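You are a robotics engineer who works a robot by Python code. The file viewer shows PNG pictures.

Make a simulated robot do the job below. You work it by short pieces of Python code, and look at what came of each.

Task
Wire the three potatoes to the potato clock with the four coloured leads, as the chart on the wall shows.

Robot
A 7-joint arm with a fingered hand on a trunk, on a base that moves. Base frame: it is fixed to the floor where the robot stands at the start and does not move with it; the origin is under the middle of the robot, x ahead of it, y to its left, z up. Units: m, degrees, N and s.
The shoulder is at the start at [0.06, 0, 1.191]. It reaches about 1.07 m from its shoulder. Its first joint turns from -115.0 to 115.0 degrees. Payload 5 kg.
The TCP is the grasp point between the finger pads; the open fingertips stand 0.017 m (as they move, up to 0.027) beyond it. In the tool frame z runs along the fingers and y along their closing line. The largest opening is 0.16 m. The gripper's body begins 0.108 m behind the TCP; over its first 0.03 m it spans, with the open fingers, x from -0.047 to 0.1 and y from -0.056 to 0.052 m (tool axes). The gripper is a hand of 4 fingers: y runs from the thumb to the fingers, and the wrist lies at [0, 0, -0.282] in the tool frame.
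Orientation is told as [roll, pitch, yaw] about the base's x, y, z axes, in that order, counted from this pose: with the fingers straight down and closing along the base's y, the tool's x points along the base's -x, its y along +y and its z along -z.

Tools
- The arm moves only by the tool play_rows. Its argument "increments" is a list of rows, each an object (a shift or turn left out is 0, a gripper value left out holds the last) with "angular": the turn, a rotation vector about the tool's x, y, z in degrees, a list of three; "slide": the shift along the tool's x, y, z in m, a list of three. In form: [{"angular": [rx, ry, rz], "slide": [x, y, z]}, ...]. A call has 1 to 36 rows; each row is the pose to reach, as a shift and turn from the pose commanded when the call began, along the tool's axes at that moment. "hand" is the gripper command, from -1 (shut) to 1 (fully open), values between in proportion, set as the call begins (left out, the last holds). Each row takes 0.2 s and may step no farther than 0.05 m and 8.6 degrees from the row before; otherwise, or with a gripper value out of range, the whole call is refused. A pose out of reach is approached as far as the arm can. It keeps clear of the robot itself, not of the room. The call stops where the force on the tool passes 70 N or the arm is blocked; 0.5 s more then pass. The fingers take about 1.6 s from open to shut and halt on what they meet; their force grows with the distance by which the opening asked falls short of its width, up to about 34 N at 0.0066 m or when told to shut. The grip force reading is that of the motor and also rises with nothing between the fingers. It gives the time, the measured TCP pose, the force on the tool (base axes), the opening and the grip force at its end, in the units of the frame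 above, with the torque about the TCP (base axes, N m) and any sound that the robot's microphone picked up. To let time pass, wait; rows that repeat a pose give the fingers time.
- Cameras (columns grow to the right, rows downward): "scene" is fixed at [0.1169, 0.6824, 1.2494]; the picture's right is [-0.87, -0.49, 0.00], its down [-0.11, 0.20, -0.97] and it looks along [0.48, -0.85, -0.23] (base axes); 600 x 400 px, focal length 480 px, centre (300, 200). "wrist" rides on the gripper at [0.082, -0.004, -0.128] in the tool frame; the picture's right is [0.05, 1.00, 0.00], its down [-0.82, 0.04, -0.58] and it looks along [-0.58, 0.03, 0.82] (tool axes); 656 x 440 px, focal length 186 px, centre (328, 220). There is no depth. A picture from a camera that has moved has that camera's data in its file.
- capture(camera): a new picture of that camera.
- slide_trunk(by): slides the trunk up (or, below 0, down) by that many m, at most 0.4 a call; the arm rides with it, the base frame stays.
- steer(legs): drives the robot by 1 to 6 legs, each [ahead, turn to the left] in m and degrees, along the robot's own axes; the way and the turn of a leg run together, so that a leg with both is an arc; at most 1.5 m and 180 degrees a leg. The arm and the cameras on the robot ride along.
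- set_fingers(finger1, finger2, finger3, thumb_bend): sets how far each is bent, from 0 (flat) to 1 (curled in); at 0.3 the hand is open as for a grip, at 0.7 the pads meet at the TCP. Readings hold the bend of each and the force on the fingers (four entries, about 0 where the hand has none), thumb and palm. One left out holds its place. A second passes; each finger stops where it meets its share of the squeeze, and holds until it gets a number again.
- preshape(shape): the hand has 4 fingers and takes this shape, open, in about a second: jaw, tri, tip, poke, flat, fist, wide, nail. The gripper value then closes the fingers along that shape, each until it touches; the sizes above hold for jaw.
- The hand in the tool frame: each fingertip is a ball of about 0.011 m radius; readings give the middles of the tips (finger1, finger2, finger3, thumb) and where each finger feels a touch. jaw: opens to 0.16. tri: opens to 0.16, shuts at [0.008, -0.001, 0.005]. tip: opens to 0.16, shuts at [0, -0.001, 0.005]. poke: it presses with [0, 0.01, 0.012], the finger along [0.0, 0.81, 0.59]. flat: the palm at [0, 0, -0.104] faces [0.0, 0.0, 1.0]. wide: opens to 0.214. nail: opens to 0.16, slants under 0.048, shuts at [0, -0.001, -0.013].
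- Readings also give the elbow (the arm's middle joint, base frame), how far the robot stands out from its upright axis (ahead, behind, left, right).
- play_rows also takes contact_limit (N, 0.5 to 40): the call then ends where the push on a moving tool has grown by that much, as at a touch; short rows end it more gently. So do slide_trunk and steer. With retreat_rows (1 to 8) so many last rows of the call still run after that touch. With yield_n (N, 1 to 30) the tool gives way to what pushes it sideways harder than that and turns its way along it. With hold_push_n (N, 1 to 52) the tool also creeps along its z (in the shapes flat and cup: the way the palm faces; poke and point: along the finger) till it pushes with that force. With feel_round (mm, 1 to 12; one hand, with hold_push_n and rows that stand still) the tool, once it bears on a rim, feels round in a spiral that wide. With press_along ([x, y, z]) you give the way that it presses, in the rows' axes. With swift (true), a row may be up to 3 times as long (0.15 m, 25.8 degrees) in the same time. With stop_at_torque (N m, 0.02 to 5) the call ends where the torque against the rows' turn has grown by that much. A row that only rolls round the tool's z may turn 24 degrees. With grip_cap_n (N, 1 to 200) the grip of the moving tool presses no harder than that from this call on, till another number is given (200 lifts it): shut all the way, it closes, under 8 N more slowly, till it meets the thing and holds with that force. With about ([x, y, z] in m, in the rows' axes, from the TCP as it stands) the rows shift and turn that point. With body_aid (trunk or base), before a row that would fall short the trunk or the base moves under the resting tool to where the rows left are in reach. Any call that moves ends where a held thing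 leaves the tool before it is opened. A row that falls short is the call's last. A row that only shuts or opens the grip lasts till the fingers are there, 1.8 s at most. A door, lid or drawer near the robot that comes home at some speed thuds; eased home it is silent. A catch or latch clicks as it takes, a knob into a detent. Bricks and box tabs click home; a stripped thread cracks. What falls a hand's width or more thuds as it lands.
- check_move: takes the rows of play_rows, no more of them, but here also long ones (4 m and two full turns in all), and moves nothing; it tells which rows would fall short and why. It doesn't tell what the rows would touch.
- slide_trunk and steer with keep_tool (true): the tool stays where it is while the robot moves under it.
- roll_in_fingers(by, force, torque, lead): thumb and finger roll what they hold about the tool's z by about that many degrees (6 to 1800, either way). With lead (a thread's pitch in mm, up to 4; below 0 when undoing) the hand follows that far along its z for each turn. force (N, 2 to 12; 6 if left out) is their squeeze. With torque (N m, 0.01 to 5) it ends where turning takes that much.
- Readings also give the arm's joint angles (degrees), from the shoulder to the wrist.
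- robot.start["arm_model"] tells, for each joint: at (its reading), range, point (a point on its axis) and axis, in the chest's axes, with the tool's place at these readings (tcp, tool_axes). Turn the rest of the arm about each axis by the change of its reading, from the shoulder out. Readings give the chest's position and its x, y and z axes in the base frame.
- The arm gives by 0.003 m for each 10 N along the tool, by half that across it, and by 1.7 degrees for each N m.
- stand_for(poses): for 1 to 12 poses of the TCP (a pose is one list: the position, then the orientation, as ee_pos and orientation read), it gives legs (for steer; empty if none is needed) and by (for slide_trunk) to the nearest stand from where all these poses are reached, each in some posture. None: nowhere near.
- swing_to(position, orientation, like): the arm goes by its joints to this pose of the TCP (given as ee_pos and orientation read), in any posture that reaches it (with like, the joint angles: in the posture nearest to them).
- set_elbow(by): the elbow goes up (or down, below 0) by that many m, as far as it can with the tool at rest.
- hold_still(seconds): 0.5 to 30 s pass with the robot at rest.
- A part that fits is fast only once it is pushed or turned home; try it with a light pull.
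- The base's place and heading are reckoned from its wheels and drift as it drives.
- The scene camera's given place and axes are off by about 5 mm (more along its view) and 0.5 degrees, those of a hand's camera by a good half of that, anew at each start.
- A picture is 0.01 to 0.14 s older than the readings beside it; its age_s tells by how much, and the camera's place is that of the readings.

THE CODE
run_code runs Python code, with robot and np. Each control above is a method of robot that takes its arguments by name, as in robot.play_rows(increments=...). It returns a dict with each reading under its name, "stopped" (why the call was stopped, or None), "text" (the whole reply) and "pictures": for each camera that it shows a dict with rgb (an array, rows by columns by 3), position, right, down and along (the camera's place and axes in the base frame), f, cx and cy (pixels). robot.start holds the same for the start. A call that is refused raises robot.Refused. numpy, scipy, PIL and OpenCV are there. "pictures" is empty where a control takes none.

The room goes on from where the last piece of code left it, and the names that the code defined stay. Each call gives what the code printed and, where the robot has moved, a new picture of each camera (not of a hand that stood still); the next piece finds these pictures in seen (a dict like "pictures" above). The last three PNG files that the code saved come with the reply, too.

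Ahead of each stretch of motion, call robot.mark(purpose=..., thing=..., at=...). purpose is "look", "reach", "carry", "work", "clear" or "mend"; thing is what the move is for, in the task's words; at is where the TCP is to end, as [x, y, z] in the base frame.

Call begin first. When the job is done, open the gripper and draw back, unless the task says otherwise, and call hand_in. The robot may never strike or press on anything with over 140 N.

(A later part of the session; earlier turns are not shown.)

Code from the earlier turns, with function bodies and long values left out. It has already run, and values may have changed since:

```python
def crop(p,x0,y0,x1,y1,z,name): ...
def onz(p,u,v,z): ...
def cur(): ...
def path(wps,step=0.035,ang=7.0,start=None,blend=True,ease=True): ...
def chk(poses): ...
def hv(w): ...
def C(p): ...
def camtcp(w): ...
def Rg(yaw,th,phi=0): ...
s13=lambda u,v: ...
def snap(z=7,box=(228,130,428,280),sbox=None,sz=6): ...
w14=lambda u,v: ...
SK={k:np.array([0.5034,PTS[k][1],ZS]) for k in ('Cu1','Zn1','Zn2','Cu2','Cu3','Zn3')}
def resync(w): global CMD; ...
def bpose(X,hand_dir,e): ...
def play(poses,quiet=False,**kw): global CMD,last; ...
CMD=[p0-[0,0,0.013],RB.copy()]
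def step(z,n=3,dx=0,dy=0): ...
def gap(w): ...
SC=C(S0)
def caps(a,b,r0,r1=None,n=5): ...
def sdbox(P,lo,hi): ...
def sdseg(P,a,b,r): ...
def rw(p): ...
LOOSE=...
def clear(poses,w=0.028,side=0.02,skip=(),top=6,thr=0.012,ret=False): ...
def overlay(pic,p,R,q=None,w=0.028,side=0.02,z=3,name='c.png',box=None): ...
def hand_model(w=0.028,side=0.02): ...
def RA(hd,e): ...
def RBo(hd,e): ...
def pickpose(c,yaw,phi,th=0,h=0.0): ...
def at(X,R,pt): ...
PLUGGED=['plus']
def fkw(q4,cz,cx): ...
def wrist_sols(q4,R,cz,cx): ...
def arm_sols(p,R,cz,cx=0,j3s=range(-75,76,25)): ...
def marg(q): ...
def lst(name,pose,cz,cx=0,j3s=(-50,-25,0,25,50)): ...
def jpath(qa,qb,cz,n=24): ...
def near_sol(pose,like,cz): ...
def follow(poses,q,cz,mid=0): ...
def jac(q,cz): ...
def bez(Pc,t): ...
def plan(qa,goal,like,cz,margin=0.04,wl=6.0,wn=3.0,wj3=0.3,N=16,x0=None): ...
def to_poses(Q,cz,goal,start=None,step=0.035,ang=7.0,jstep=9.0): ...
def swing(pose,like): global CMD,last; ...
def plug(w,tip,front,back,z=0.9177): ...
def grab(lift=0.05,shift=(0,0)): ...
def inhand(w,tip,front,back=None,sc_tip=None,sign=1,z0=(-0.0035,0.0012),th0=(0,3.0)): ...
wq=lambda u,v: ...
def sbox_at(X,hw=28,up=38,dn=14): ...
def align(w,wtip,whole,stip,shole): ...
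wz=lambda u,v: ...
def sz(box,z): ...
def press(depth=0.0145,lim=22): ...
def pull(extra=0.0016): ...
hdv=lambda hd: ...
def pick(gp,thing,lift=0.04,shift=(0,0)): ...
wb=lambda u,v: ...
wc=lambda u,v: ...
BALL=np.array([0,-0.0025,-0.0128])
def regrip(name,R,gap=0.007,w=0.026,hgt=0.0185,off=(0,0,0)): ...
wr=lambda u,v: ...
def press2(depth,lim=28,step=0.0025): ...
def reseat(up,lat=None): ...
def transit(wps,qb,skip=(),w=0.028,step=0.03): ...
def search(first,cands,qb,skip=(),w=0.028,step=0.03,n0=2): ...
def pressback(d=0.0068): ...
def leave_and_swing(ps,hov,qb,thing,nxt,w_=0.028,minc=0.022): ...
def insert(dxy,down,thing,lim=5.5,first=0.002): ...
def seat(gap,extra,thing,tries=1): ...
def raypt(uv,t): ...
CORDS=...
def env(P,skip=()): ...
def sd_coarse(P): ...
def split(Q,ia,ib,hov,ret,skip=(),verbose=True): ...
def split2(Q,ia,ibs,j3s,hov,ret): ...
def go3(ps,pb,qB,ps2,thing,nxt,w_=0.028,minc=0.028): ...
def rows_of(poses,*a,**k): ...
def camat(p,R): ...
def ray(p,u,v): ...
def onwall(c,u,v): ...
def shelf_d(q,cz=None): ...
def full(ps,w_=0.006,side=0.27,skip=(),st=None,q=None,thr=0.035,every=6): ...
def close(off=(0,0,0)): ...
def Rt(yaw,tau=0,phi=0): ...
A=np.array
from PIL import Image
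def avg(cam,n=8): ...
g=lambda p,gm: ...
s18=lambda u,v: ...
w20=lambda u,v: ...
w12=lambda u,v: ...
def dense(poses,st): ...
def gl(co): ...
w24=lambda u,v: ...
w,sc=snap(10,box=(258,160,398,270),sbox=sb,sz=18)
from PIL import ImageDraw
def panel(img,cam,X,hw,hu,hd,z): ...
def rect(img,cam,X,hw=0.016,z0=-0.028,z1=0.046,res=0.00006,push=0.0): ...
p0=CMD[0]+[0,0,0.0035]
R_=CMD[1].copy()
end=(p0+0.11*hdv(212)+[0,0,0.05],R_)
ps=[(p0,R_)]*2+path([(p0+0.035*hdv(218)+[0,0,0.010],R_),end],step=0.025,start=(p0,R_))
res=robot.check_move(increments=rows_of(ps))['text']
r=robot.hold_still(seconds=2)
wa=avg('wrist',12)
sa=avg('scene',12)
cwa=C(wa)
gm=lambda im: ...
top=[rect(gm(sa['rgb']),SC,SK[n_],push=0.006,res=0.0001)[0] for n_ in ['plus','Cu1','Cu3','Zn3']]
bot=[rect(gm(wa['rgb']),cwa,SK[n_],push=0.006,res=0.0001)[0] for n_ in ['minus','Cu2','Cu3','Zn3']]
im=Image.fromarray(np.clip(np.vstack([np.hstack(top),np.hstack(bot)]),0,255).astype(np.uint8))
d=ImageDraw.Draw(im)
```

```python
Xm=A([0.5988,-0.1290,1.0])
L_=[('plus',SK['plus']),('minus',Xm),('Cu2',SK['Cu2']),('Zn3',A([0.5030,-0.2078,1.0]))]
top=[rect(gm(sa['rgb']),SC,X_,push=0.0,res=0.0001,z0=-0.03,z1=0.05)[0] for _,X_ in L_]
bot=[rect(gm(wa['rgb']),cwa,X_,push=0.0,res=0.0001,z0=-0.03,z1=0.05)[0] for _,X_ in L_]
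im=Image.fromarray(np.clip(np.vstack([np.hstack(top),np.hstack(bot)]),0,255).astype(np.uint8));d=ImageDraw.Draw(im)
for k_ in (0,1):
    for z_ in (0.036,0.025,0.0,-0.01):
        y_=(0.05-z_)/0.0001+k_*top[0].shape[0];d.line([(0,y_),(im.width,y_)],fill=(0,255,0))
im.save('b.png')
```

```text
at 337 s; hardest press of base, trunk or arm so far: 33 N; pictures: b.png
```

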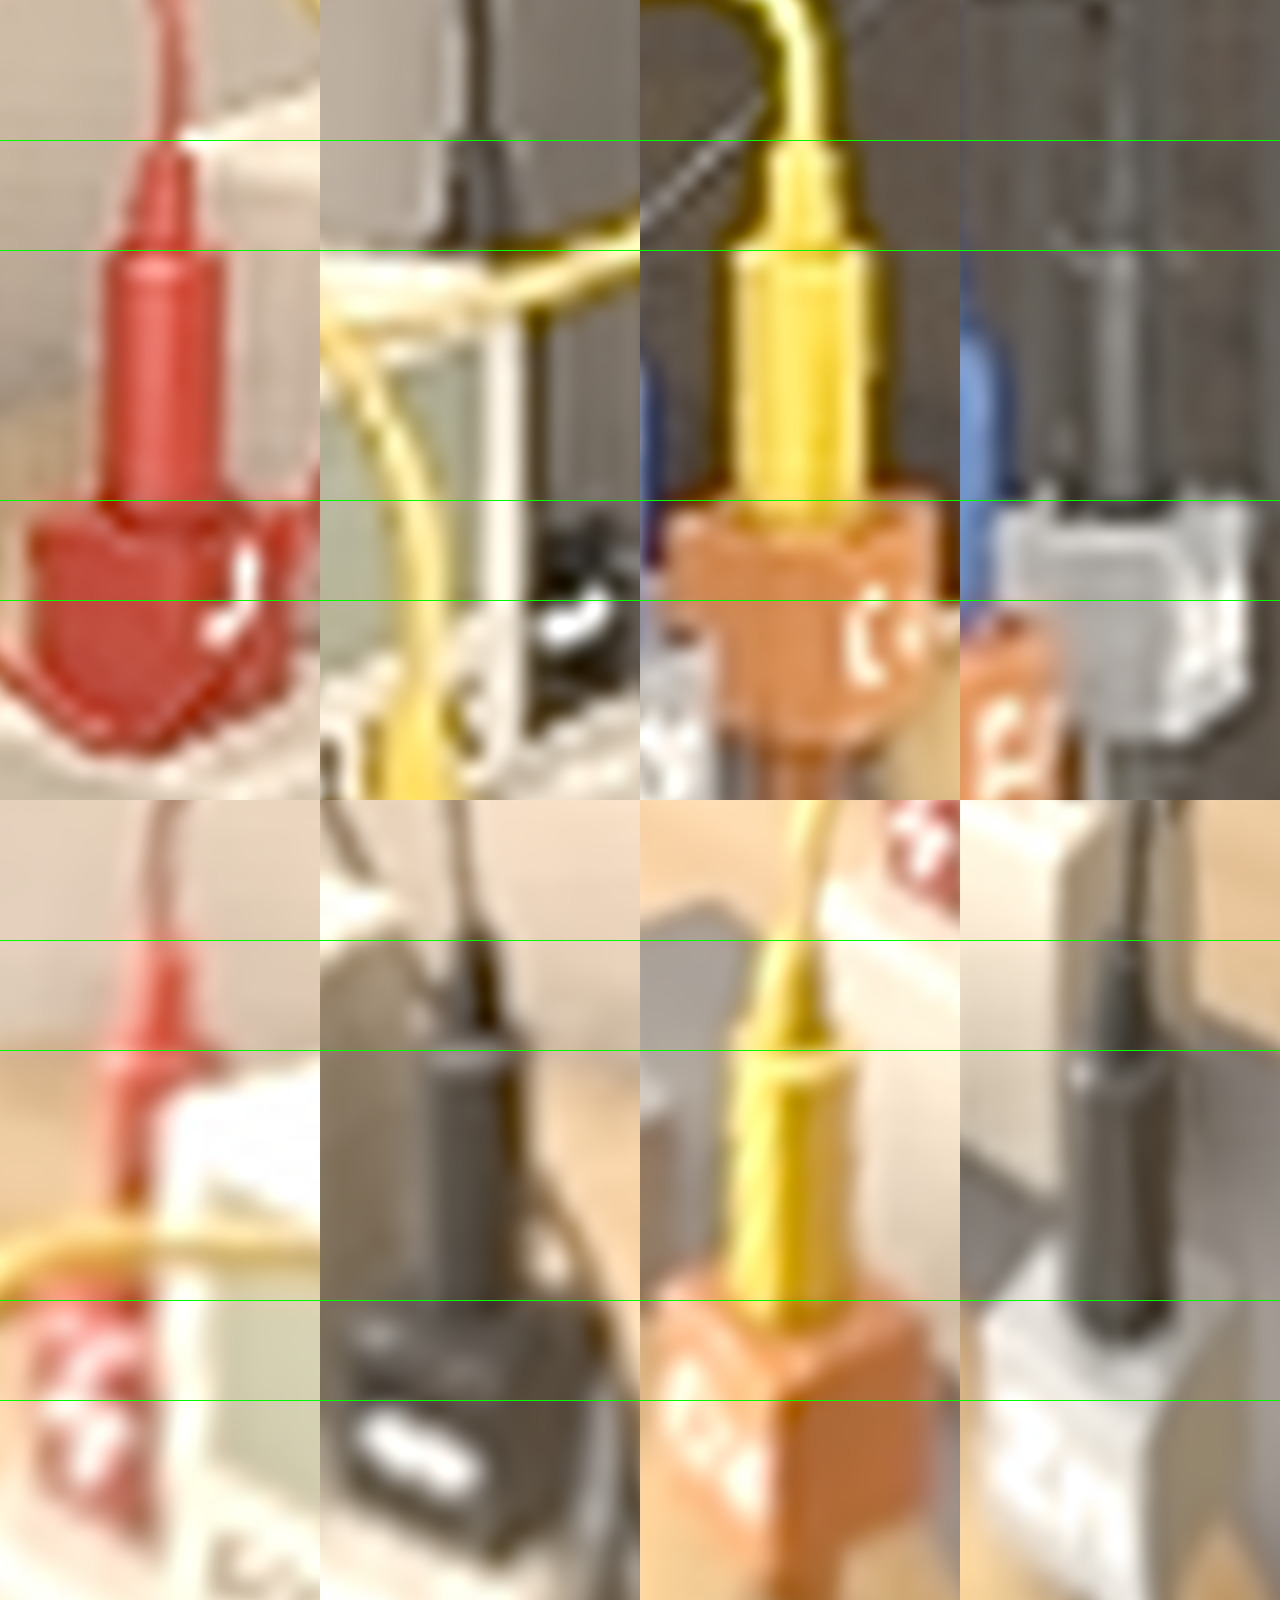

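```python
sa=avg('scene',24)
def widthprof(X_,ch):
    a,zs,xs=rect(sa['rgb'],SC,X_,hw=0.0085,res=0.0001,z0=0.024,z1=0.046);I=a@np.array(ch,float)
    nb=12;bl=I[:,:nb].mean(1);br=I[:,-nb:].mean(1);bg=bl[:,None]+(br-bl)[:,None]*np.linspace(0,1,len(xs))[None]
    return zs,np.abs((I-bg).sum(1))*0.1
for n_,X_,ch in [('minus',Xm,(1,1,1)),('Cu2',SK['Cu2'],(1,1,0)),('Zn2',SK['Zn2'],(0,0,1)),('Cu3',SK['Cu3'],(0,0,1))]:
    zs,p_=widthprof(X_,ch);lo=p_[(zs>0.040)&(zs<0.044)].mean();hi=p_[(zs>0.031)&(zs<0.034)].mean();q=(p_-lo)/(hi-lo)
    m=(zs<0.040)&(zs>0.032);print(n_,'half-step z %.2f mm'%(zs[m][np.argmin(abs(q[m]-0.45))]*1000),np.round(q[(zs<0.0401)&(zs>0.030)][::10],2))
# closer wrist view taken at Zn3
cw=C(w)
L_=[Xm,SK['Cu2'],SK['Zn2']]
ims=[]
for X_ in L_:
    a,zs,xs=rect(gm(w['rgb'].astype(float)),cw,X_,hw=0.02,res=0.00008,z0=-0.04,z1=0.045);im=Image.fromarray(np.clip(a,0,255).astype(np.uint8));d=ImageDraw.Draw(im)
    n_=cw['position']-X_;n_[2]=0;n_/=np.linalg.norm(n_);rt=np.cross([0,0,1],n_)
    def P(Y):
        o=cw['position'];t=((X_-o)@n_)/((Y-o)@n_);Q=o+t*(Y-o)-X_;return ((Q@rt+0.02)/0.00008,(0.045-Q[2])/0.00008)
    for h,r_ in((0.0005,0.006),(0.025,0.006),(0.036,0.0028)): d.line([P(X_+[r_*np.cos(a),r_*np.sin(a),h]) for a in np.linspace(0,2*np.pi,25)],fill=(0,255,0))
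    for h in(0,-0.0195): d.line([P(X_+[a*0.0095,b_*0.0095,h]) for a,b_ in((-1,-1),(-1,1),(1,1),(1,-1),(-1,-1))],fill=(0,255,255))
    ims.append(np.array(im))
Image.fromarray(np.hstack(ims)).save('b.png')
```

```text
minus half-step z 36.40 mm [-0.08 -0.1  -0.03  0.21  0.56  0.77  0.82  0.91  1.09  1.14  1.03]
Cu2 half-step z 34.90 mm [ 0.04  0.11  0.1  -0.13 -0.21  0.31  0.93  1.07  0.97  0.92  0.92]
Zn2 half-step z 38.30 mm [-0.15  0.17  0.51  0.52  0.32  0.76  1.52  1.28  0.59  0.83  1.43]
Cu3 half-step z 35.20 mm [0.02 0.06 0.06 0.07 0.17 0.51 0.92 1.07 0.96 0.98 1.2 ]
at 337 s; hardest press of base, trunk or arm so far: 33 N; pictures: b.png
```

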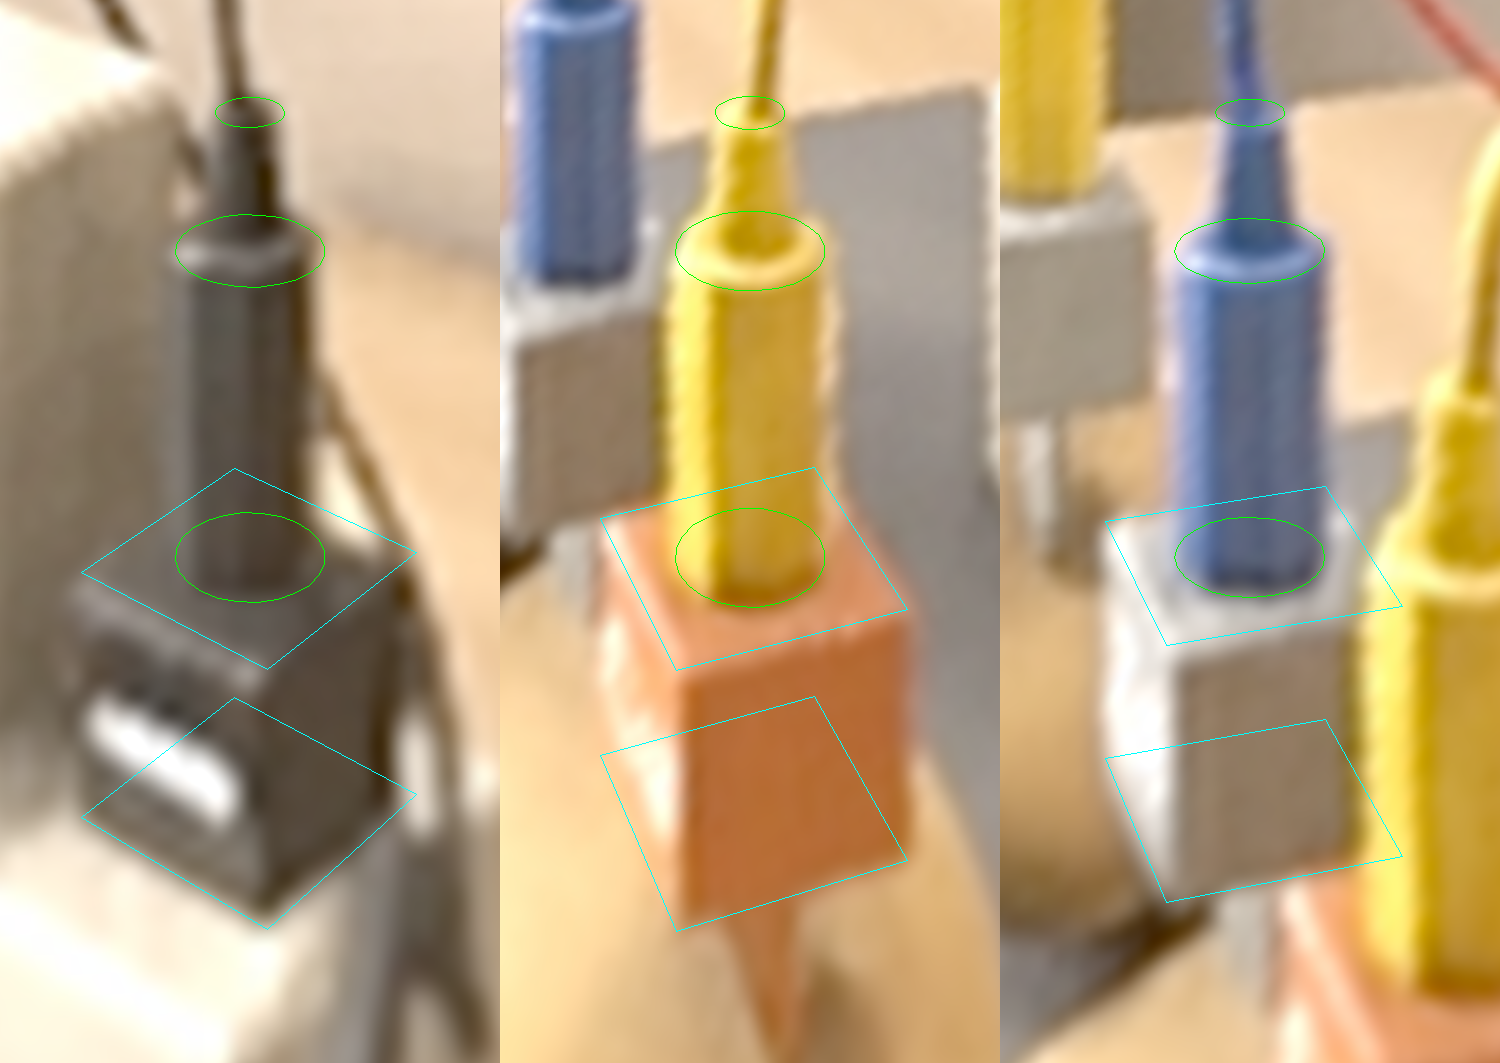

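```python
s8=lambda u,v:(220+u/8,135+v/8)
Z3=A([0.503,-0.208,0]);E=A([0.613,-0.146,0]);nrm=np.cross(E-Z3,[0,0,1]);nrm/=np.linalg.norm(nrm)
pts=[A([0.503,-0.208,1.036])]
for uv in [(1005,430),(970,410),(900,450),(830,510),(760,575),(680,635),(590,662)]:
    o,dv=ray(SC,*s8(*uv));pts.append(o+dv*((Z3-o)@nrm)/(dv@nrm))
pts=np.array(pts);print(pts.round(3));CORDS['blk']=pts
print(np.round(CORDS['blue'],3))
out=[]
for hd in range(255,311,5):
    for e in (25,32,38,45,52,60,70):
        ps_=[at(Xm+[0,0,0.0195],RBo(hd,e),BALL)]
        o=clear(ps_,w=0.022,side=0.27,skip=('pminus',),ret=True)
        hard=[(k_,m_) for k_,(m_,_) in o if k_[1] not in CORDS][0];soft=[(k_,m_) for k_,(m_,_) in o if k_[1] in CORDS][0]
        out.append((min(hard[1],soft[1]+0.003),hd,e,hard,soft))
for x_ in sorted(out,key=lambda t:-t[0])[:10]+[x for x in out if x[1]==275 and x[2]==38]: print(x_[1],x_[2],x_[3][0],round(x_[3][1]*1000),x_[4][0],round(x_[4][1]*1000))
```

```text
[[ 0.503 -0.208  1.036]
 [ 0.505 -0.207  1.049]
 [ 0.513 -0.203  1.054]
 [ 0.528 -0.194  1.044]
 [ 0.544 -0.185  1.028]
 [ 0.559 -0.176  1.011]
 [ 0.577 -0.166  0.995]
 [ 0.597 -0.155  0.987]]
[[ 0.503 -0.038  1.04 ]
 [ 0.512 -0.042  1.064]
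 [ 0.529 -0.049  1.089]
 [ 0.544 -0.063  1.114]
 [ 0.55  -0.082  1.135]
 [ 0.55  -0.106  1.145]
 [ 0.544 -0.126  1.147]
 [ 0.529 -0.144  1.138]
 [ 0.515 -0.156  1.121]
 [ 0.507 -0.162  1.098]
 [ 0.503 -0.162  1.07 ]
 [ 0.503 -0.161  1.042]]
270 45 ('thumbtip', 'clock') 8 ('thumb', 'blk') 7
270 52 ('thumbtip', 'clock') 8 ('thumb', 'blue') 9
270 60 ('thumbtip', 'clock') 8 ('thumb', 'blue') 10
275 70 ('f2tip', 'clock') 8 ('palm', 'blue') 11
270 70 ('thumbtip', 'clock') 8 ('palm', 'blue') 8
275 60 ('f2tip', 'clock') 8 ('thumb', 'blue') 12
275 52 ('f2tip', 'clock') 8 ('thumb', 'blk') 8
265 52 ('thumbtip', 'clock') 6 ('thumb', 'blue') 7
265 60 ('thumbtip', 'clock') 6 ('thumb', 'blue') 9
265 45 ('thumb', 'pCu3') 6 ('thumb', 'blue') 6
275 38 ('f2tip', 'clock') 8 ('thumb', 'blk') -3
at 337 s; hardest press of base, trunk or arm so far: 33 N; pictures: none, as the robot has not moved
```

```python
resync({'tcp':camtcp(wa),'ee':cur()})
Rn=RBo(273,50);pn=at(Xm+[0,0,0.020],Rn,BALL)[0];back=-Rn[:,2]
hovn=(pn+0.006*back+[0,0,0.002],Rn)
ps=path([(A([0.50,-0.268,1.105]),Rg(-120,58)),(A([0.585,-0.20,1.09]),Rg(-93,43)),(pn+0.04*back,Rn),hovn],step=0.035,ang=8)
clear(dense(ps,tuple(CMD)),w=0.028,side=0.27,thr=0.03,top=10)
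full(ps,0.028);chk(ps);print(pn)
```

```text
thumbtip/pminus 6mm@31  palm/mw 7mm@6  thumb/blk 8mm@31  thumb/blue 9mm@31  f2tip/pminus 10mm@31  thumb/pCu3 11mm@31  f2tip/clock 13mm@31  thumbtip/clock 14mm@31  thumbtip/cminus 18mm@31  f2tip/cminus 20mm@31
thumbtip/pminus 6mm@11  palm/mw 7mm@2  thumb/blk 8mm@11  thumb/blue 9mm@11  f2tip/pminus 10mm@11  thumb/pCu3 11mm@11  f2tip/clock 13mm@11
12 rows; ok True shelf mm [463, 429, 395, 361, 329, 297, 270, 244, 219, 195, 174, 156, 148, 144, 144, 146] min 144
   [95,66,28,110,27,67,-84] [85,60,28,104,20,70,-76] [76,57,26,96,12,75,-69] [67,57,26,90,4,77,-67] [57,59,25,83,-4,80,-65] [50,61,24,80,-8,79,-63] [46,64,24,80,-8,73,-61] [45,65,24,81,-7,71,-61]
every row is in reach
fingertips at the last pose, as now bent (base frame): [[0.723, -0.103, 1.047], [0.632, -0.13, 1.027], [0.725, -0.149, 1.008], [0.568, -0.135, 1.028]]
[ 0.6009 -0.1207  1.0102]
at 337 s; hardest press of base, trunk or arm so far: 33 N; pictures: scene, wrist
```

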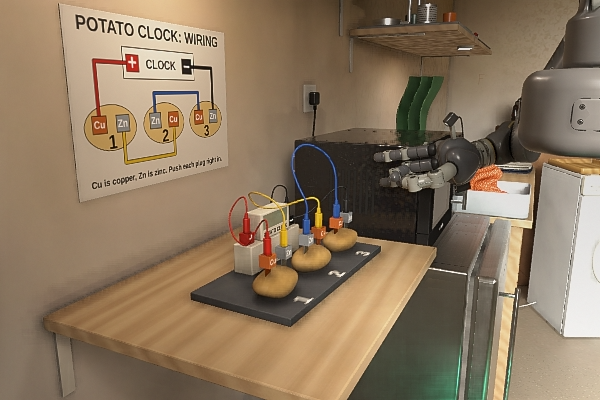

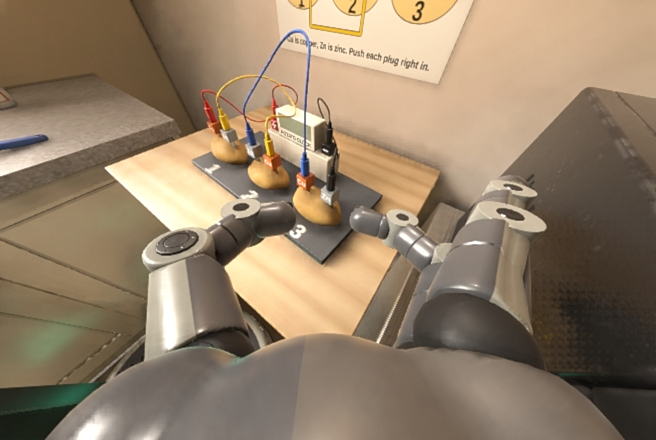

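```python
for wp in [[(A([0.465,-0.24,1.115]),Rg(-136,58)),(A([0.56,-0.225,1.11]),Rg(-108,45))],
           [(A([0.47,-0.24,1.105]),Rg(-138,56)),(A([0.565,-0.22,1.10]),Rg(-108,42))],
           [(A([0.47,-0.245,1.11]),Rg(-140,55)),(A([0.57,-0.225,1.105]),Rg(-108,42))]]:
    ps=path(wp+[(pn+0.045*back,Rn),hovn],step=0.035,ang=8)
    dd=dense(ps,tuple(CMD));print(len(ps),len(dd));clear(dd[:-5],w=0.028,side=0.27,thr=0.04,top=8)
full(ps,0.028)
```

```text
12 31
thumb/blk 17mm@25  thumb/blue 20mm@25  thumbtip/blk 23mm@25  thumbtip/blue 25mm@24  thumb/pZn3 28mm@23  thumb/pCu3 31mm@25  thumbtip/pCu3 32mm@25  thumbtip/pZn3 33mm@23
12 32
thumb/blk 16mm@26  thumb/blue 19mm@26  thumbtip/blk 22mm@26  thumbtip/blue 25mm@25  thumb/pZn3 27mm@24  thumb/pCu3 30mm@26  thumbtip/pCu3 32mm@26  thumbtip/pZn3 32mm@24
12 33
thumb/blk 17mm@27  thumb/blue 21mm@27  thumbtip/blk 23mm@27  thumbtip/blue 27mm@26  thumb/pZn3 28mm@27  thumb/pCu3 32mm@27  thumbtip/pCu3 34mm@27  thumbtip/pZn3 35mm@25
thumbtip/pminus 6mm@11  thumb/blk 8mm@11  thumb/blue 9mm@11  f2tip/pminus 10mm@11  thumb/pCu3 11mm@11  f2tip/clock 13mm@11  thumbtip/clock 14mm@11
12 rows; ok True shelf mm [463, 428, 392, 356, 325, 298, 272, 246, 221, 197, 177, 163, 154, 147, 142, 142, 145] min 142
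   [96,64,29,112,30,64,-85] [88,52,29,117,36,55,-75] [77,47,27,112,29,55,-66] [68,49,25,102,17,62,-61] [59,52,23,92,6,69,-58] [51,58,23,84,-2,73,-61] [45,63,23,80,-6,74,-62] [44,64,23,81,-6,71,-62]
at 337 s; hardest press of base, trunk or arm so far: 33 N; pictures: none, as the robot has not moved
```

```python
robot.mark(purpose='mend',thing='black lead plug in clock minus socket (stands about 1 mm proud)',at=[float(v) for v in pn])
r=play(ps,hand=hv(0.028))
w,sc=snap(10,box=(258,160,398,270))
```

```text
stopped: None
clock 339.3; ee_pos [0.6019, -0.1246, 1.0177]; orientation [-0.4, 39.7, -87.0]; wrist_force [-0.3, -0.2, -0.7]; moment [-0.02, 0.02, -0.01]; gripper_width 0.0281; grasp_force 0.1; bend [0.02, 0.68, 0.03, 0.53]; finger forces [0.0, 0.1, 0.1, 0.0, 0.1, 0.0]; fingertips [[0.0301, 0.1251, -0.0149], [0.0004, 0.0241, -0.0119], [-0.0297, 0.1225, -0.0121], [0.0003, -0.0275, -0.0145]]; joint angles [43.7, 63.9, 22.7, 81.2, -5.5, 71.3, -61.6]
   joints allow a turn about the tool's z of [310.0, -140.0]
   hardest press of base, trunk or arm so far 33 N
   stops so far 1
wrist box (258, 160, 398, 270) 10 scene box (217, 146, 357, 266) 6 camtcp [ 0.6011 -0.1245  1.0199] cmd [ 0.6011 -0.1245  1.0168]
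at 339 s; hardest press of base, trunk or arm so far: 33 N; pictures: scene, wrist, a.png, b.png
```

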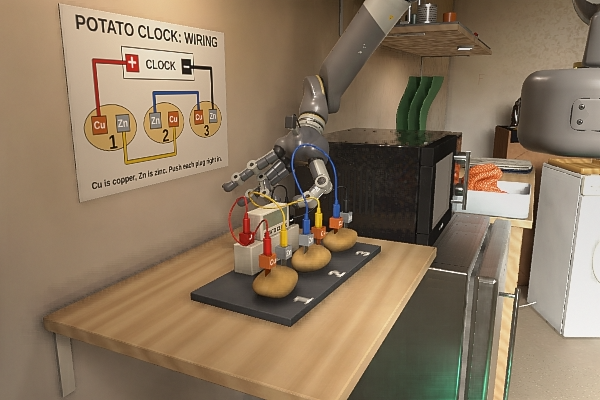

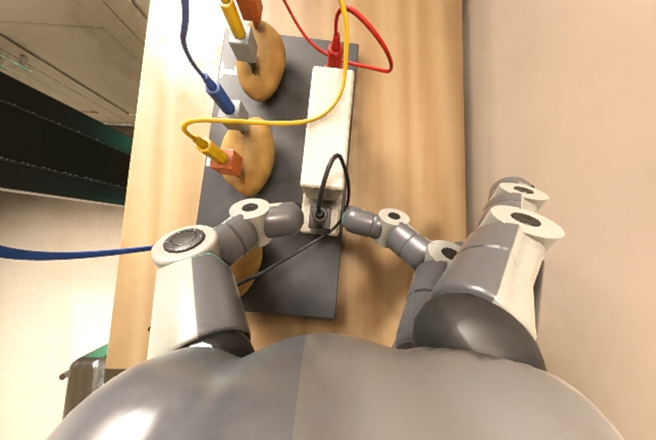

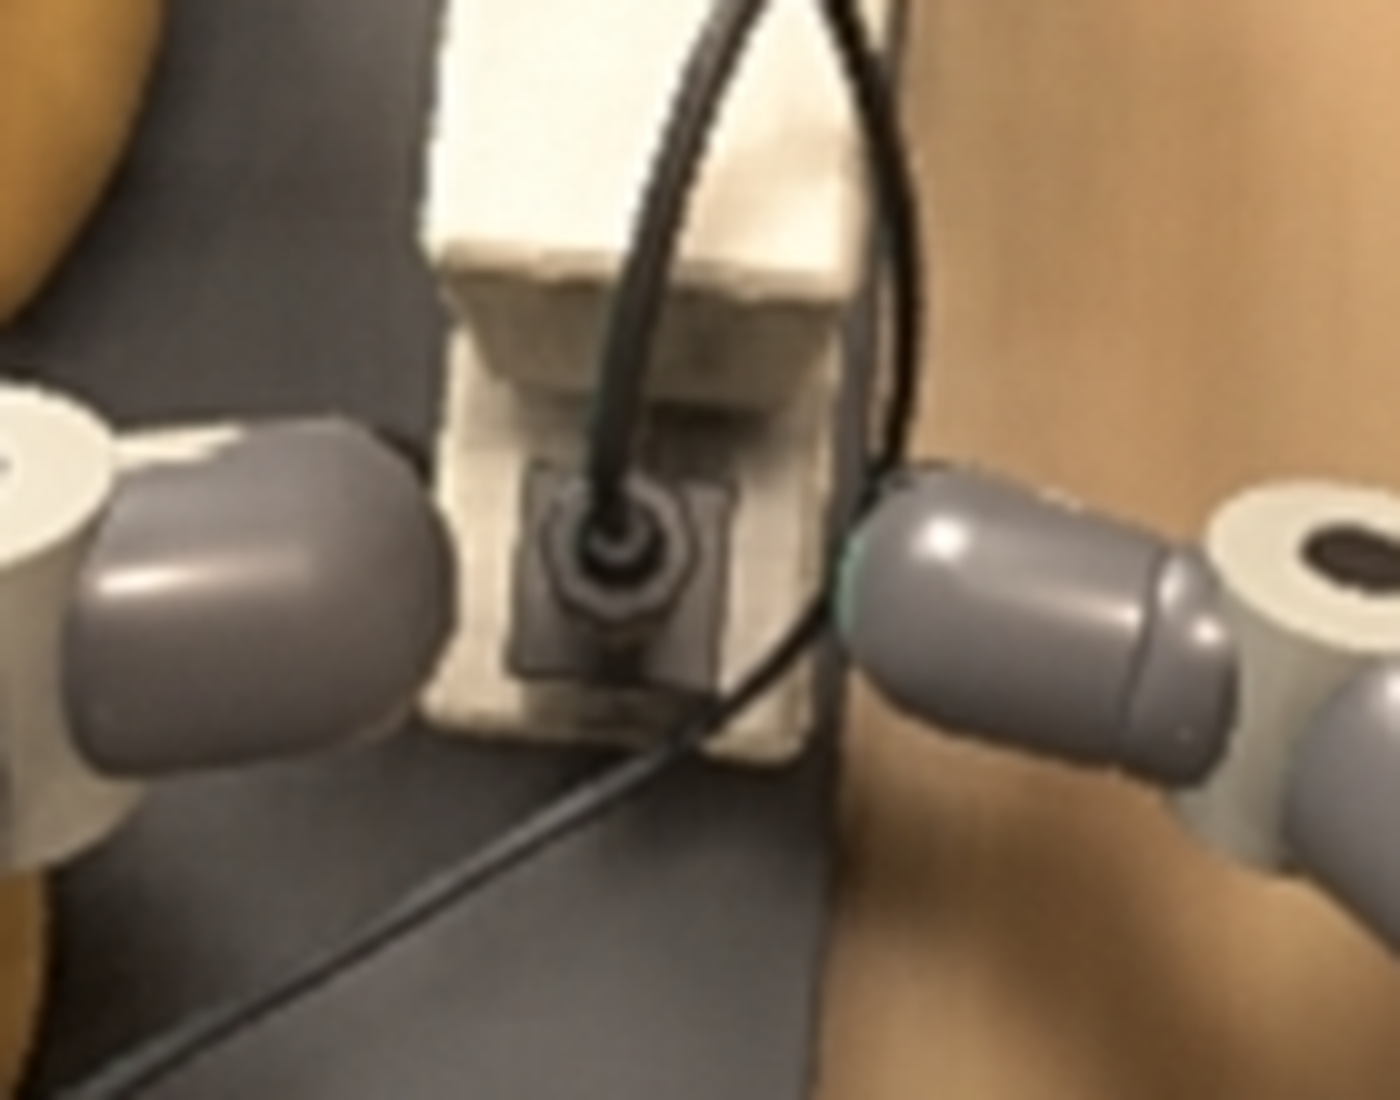

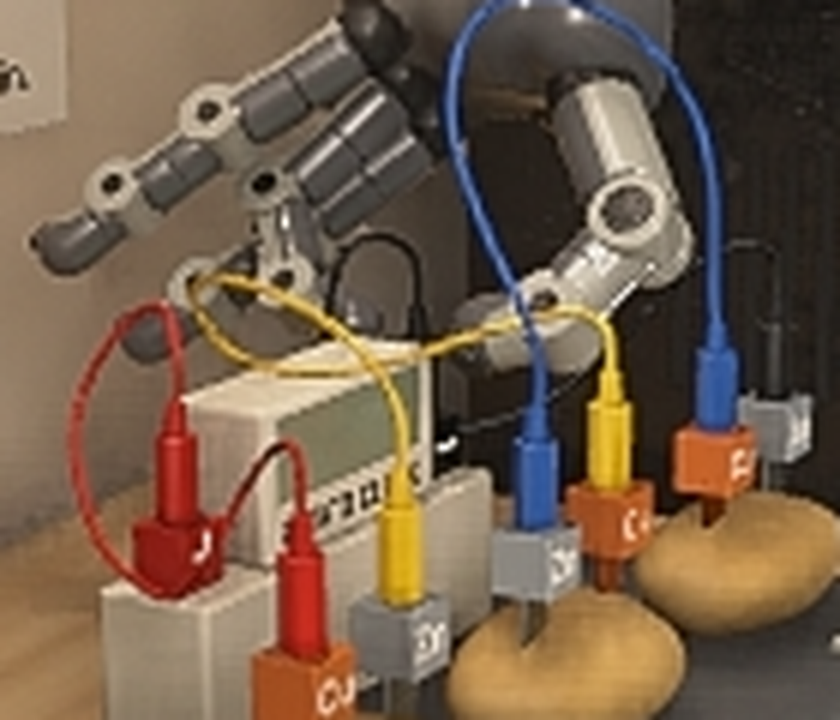

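```python
cw=C(w);H=onz(cw,*wr(616,549),1.0255);ball=w['tcp'][0]+w['tcp'][1]@BALL;print('plug',H,'cube',onz(cw,*wr(621,576),1.0),'ball',ball)
zb=(w['tcp'][0][2]+w['ee'][0][2])/2-w['tcp'][0][2]+ball[2]
off=A([H[0]-ball[0],H[1]-ball[1]-0.0003,1.0212-zb]);print(off)
assert np.linalg.norm(off)<0.013
def boottop():
    global sa
    sa=avg('scene',16);zs,p_=widthprof(Xm,(1,1,1));lo=p_[(zs>0.040)&(zs<0.044)].mean();hi=p_[(zs>0.031)&(zs<0.034)].mean();q=(p_-lo)/(hi-lo)
    m=(zs<0.040)&(zs>0.032);print('half-step z %.2f mm'%(zs[m][np.argmin(abs(q[m]-0.45))]*1000),np.round(q[(zs<0.0401)&(zs>0.030)][::10],2))
boottop();sa0=sa
robot.mark(purpose='mend',thing='black lead plug in clock minus socket (press right in)',at=[float(v) for v in CMD[0]+off])
P_=(CMD[0]+off,CMD[1].copy())
r=play([(CMD[0]+off*0.6,CMD[1]),P_,P_],hand=-1,grip_cap_n=200,quiet=True)
print('close',r['stopped'],r['wrist_force'],r['gripper_width'],r['finger forces'],r.get('touch'),r['ee_pos'],r.get('heard'))
w,sc=snap(10,box=(258,160,398,270));w_before=avg('wrist',8)
```

```text
plug [ 0.5981 -0.1292  1.0255] cube [ 0.5982 -0.129   1.    ] ball [ 0.5991 -0.1328  1.0298]
[-0.001   0.0033 -0.0075]
half-step z 36.30 mm [-0.06 -0.18 -0.28 -0.01  0.56  0.88  0.81  0.84  1.13  1.2   0.91]
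close None [0.4, -0.5, 1.0] 0.0086 [0.0, 2.2, 0.0, 0.0, 2.3, 0.0] [None, [0.0006, 0.0051, -0.0106], None, [-0.0003, -0.0088, -0.013]] [0.5992, -0.1211, 1.0108] None
wrist box (258, 160, 398, 270) 10 scene box (217, 150, 357, 270) 6 camtcp [ 0.5987 -0.1217  1.0119] cmd [ 0.6001 -0.1212  1.0093]
at 340 s; hardest press of base, trunk or arm so far: 33 N; pictures: scene, wrist, a.png, b.png
```

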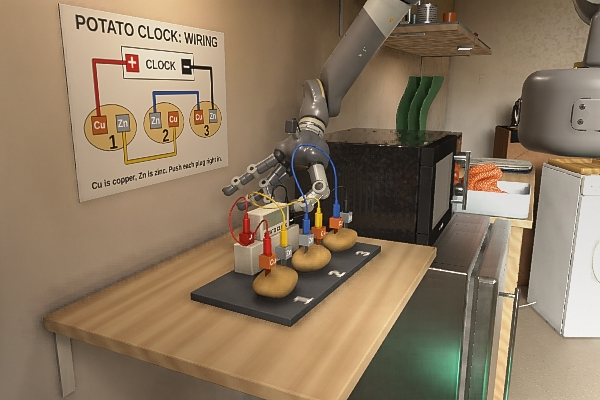

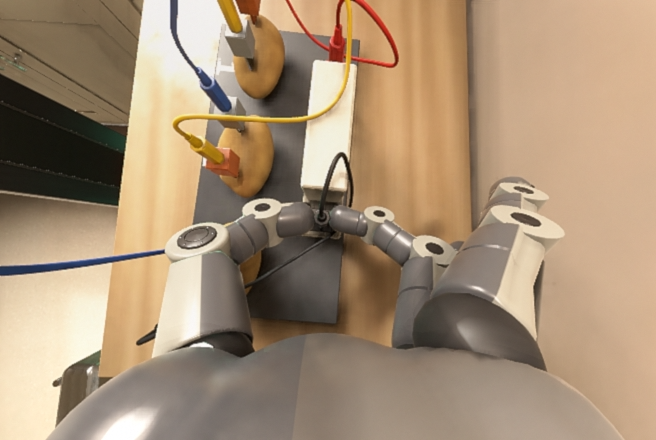

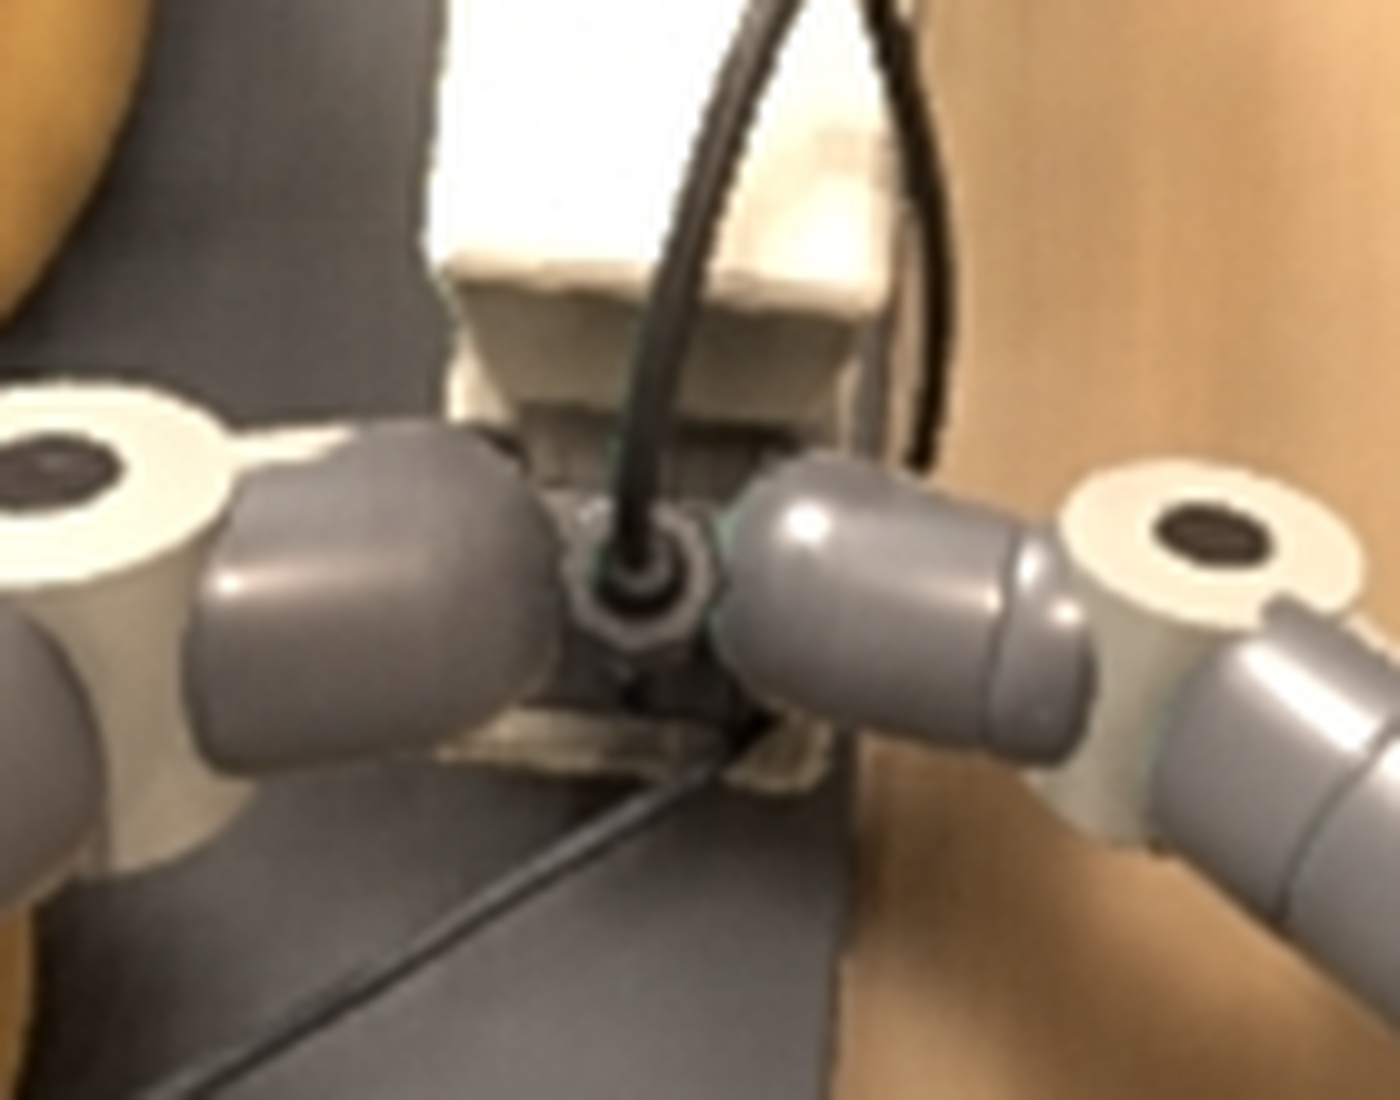

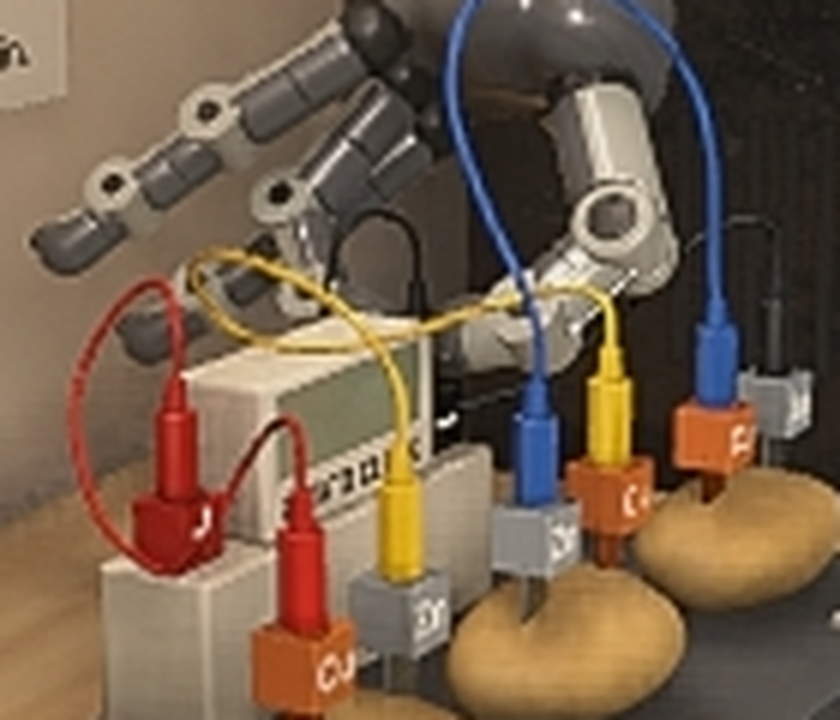

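```python
r=play([tuple(CMD)],quiet=True);print(r['wrist_force'],r['finger forces'],r['gripper_width'],r['ee_pos'])
if r['finger forces'][1]>22:
    boottop();sa1=sa
    r=press2(0.0085);print(r['finger forces'])
    boottop();sa2=sa
    box=(279,188,295,208)
    Image.fromarray(np.hstack([np.array(Image.fromarray(np.clip(gm(x_['rgb']),0,255).astype(np.uint8)).crop(box).resize((480,600),Image.BICUBIC)) for x_ in (sa0,sa1,sa2)])).save('c.png')
    w,sc=snap(10,box=(258,160,398,270))
```

```text
[-1.9, 1.5, -0.2] [0.0, 28.5, 0.0, 0.0, 29.2, 0.0] 0.0054 [0.6005, -0.1206, 1.0112]
half-step z 36.00 mm [-0.35 -0.34 -0.1   0.18  0.43  0.73  1.02  0.96  0.78  1.71  4.25]
press None [-3.2, 0.9, 13.2] None [0.5994, -0.1213, 1.0077] 0.0063 [None, [-0.0011, 0.005, -0.0103], None, [-0.0015, -0.0079, -0.0114]]
[0.0, 31.5, 0.0, 0.1, 35.5, 0.0]
half-step z 35.00 mm [-0.08 -0.44 -0.82 -0.72 -0.12  0.42  0.66  0.89  1.15  1.15  1.01]
wrist box (258, 160, 398, 270) 10 scene box (217, 151, 357, 271) 6 camtcp [ 0.6001 -0.1208  1.0074] cmd [ 0.6001 -0.1212  1.0008]
at 343 s; hardest press of base, trunk or arm so far: 33 N; pictures: scene, wrist, c.png, a.png, b.png
```

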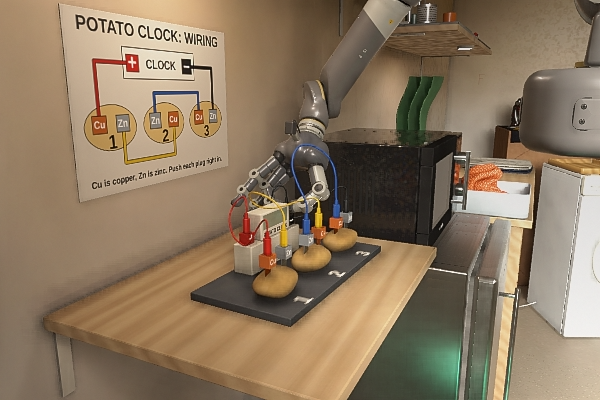

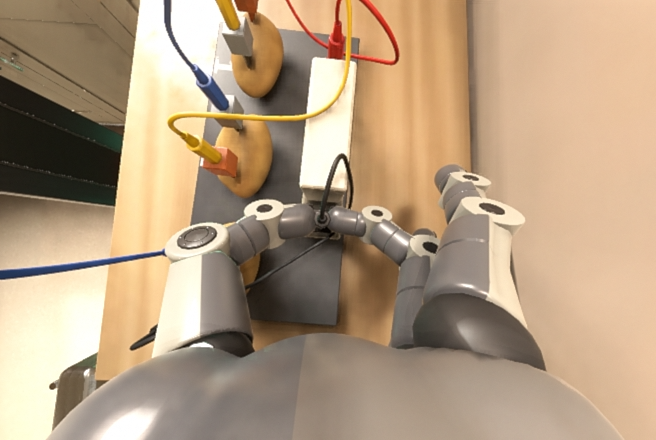

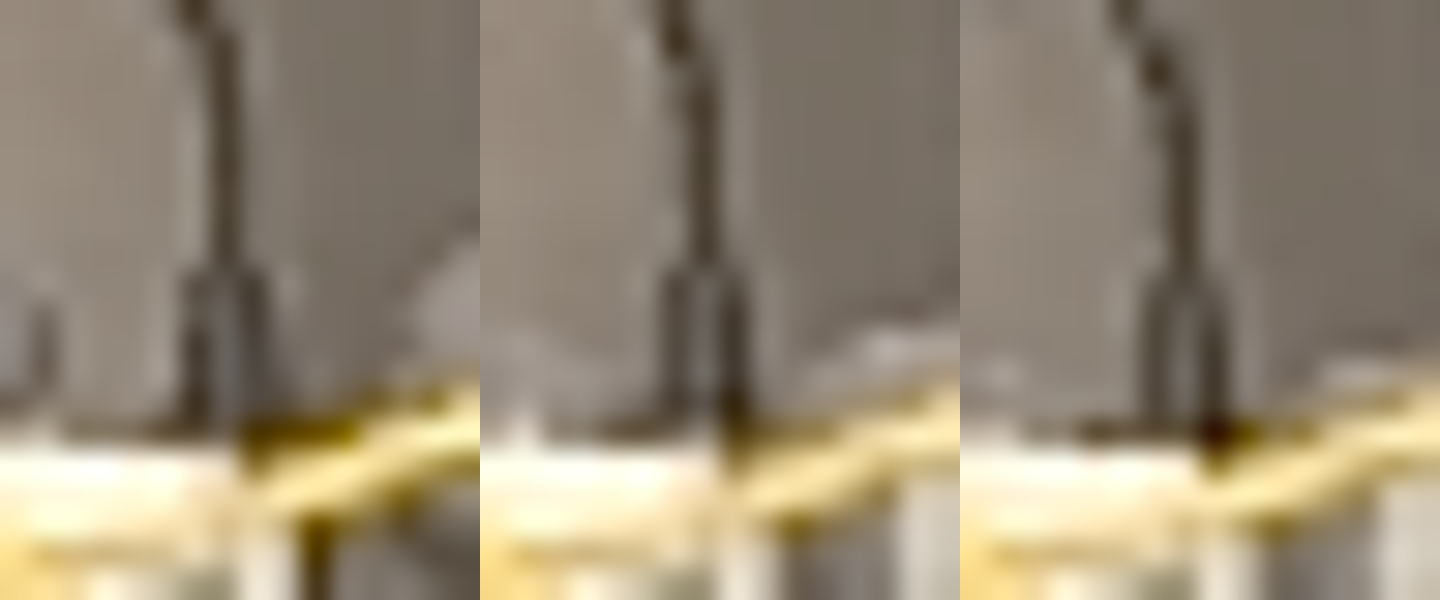

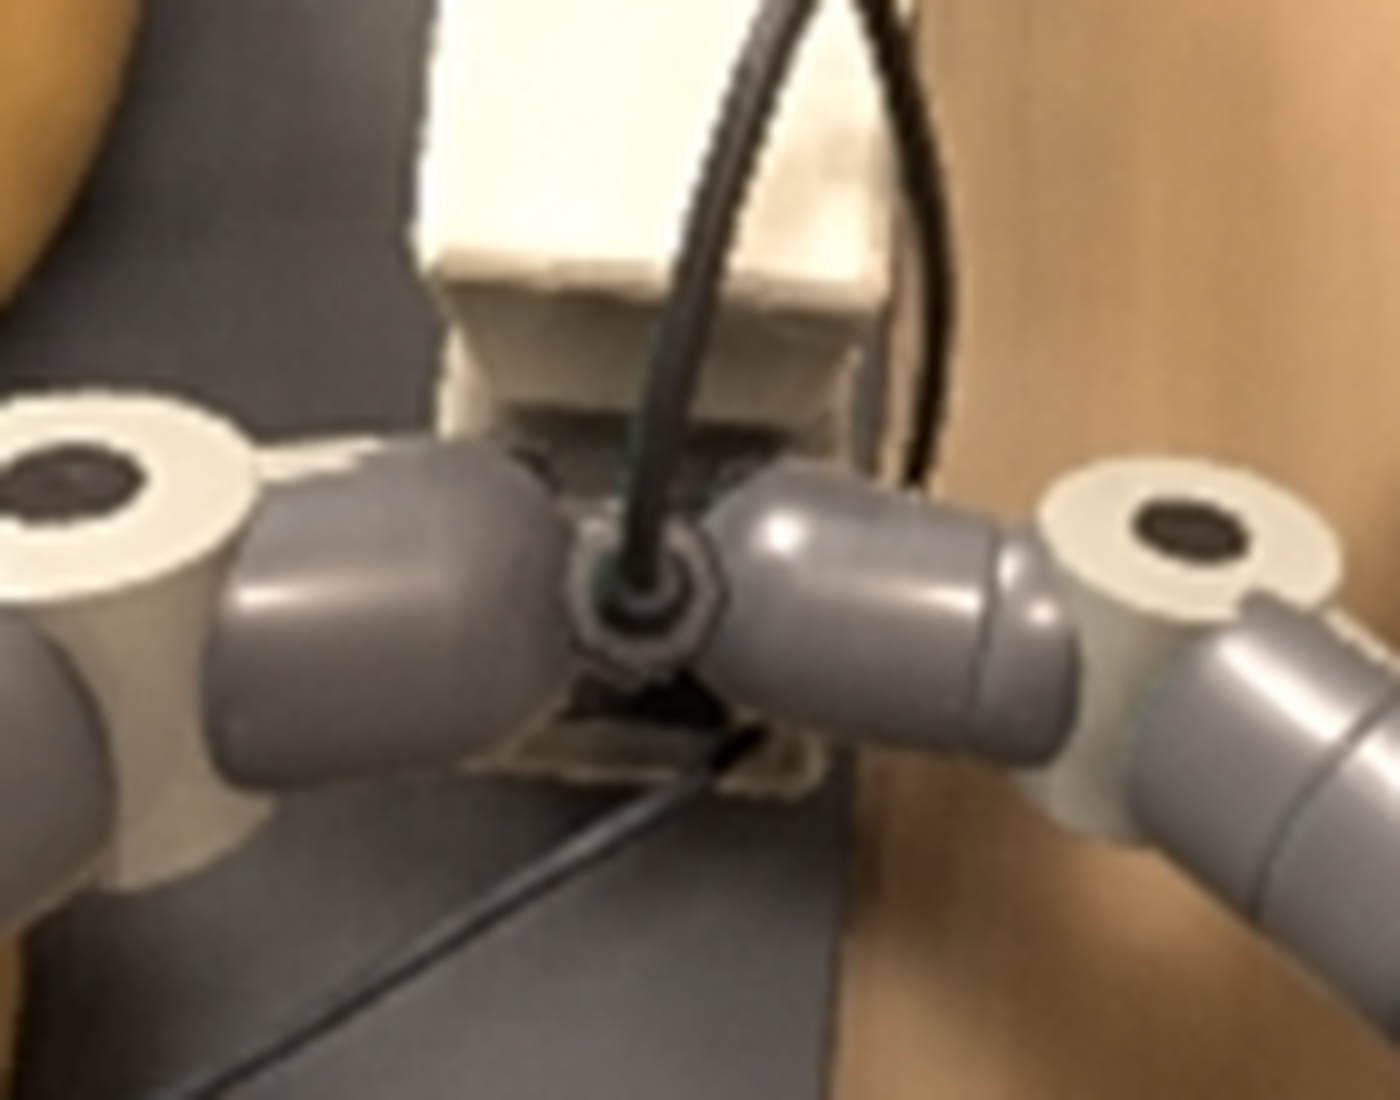

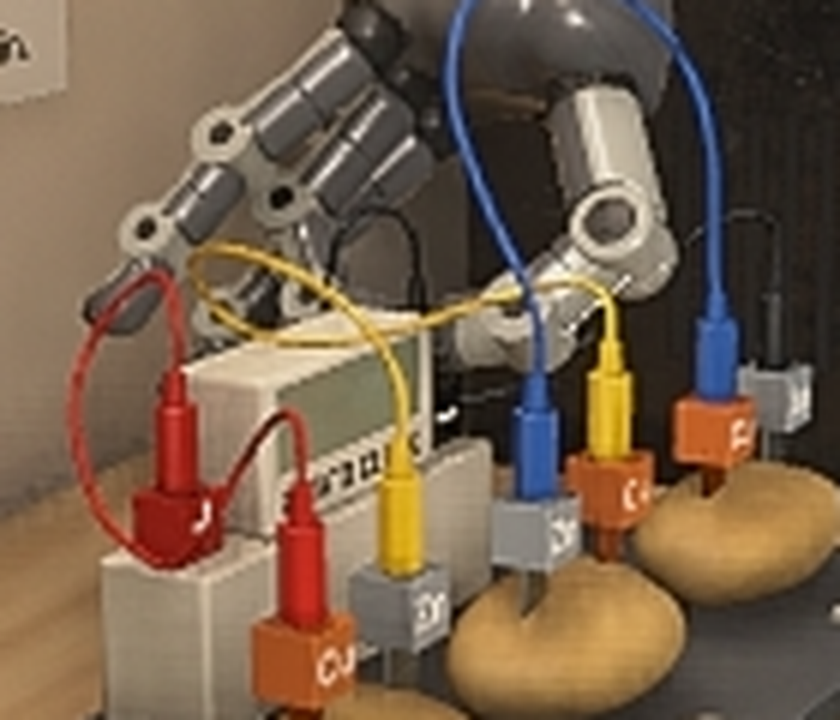

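```python
r=play([(CMD[0]+[-0.0004,0,-0.0015],CMD[1]),(CMD[0]+[-0.0006,0,-0.003],CMD[1])],contact_limit=12,quiet=True)
print(r['stopped'],r['wrist_force'],r.get('heard'),r['ee_pos'],r['finger forces'],r.get('touch'))
boottop();sa3=sa
box=(279,188,295,208)
Image.fromarray(np.hstack([np.array(Image.fromarray(np.clip(gm(x_['rgb']),0,255).astype(np.uint8)).crop(box).resize((480,600),Image.BICUBIC)) for x_ in (sa0,sa2,sa3)])).save('c.png')
crop(sa3,220,170,370,300,9,'b.png')
def shift(a,b,box):
    import cv2
    f=lambda x:x['rgb'][box[1]:box[3],box[0]:box[2]].mean(2).astype(np.float32)
    M=np.eye(2,3,dtype=np.float32);_,M=cv2.findTransformECC(f(a),f(b),M,cv2.MOTION_TRANSLATION,(3,100,1e-5),None,1);return M[:,2].round(2)
for nm_,bx in dict(clock_label=(262,218,292,240),minus_cube=(288,214,298,226),clock_base=(232,240,256,278),potato1=(252,270,298,300),potato3=(322,232,358,254)).items(): print(nm_,shift(sa0,sa2,bx),shift(sa0,sa3,bx))
```

```text
None [-3.7, 2.6, 18.6] None [0.5993, -0.1212, 1.0073] [0.0, 33.5, 0.1, 0.0, 37.0, 0.0] [None, [-0.0023, 0.0048, -0.0106], None, [-0.0019, -0.0075, -0.0106]]
half-step z 34.70 mm [-0.07 -0.3  -0.56 -0.56 -0.21  0.26  0.71  1.03  1.1   0.89  0.67]
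clock_label [0.02 0.01] [0.02 0.01]
minus_cube [0.05 0.03] [0.02 0.  ]
clock_base [-0.03 -0.01] [-0.03 -0.02]
potato1 [-0.03 -0.  ] [-0.03 -0.  ]
potato3 [-0.01  0.  ] [-0.01  0.  ]
at 344 s; hardest press of base, trunk or arm so far: 33 N; pictures: scene, wrist, c.png, b.png
```

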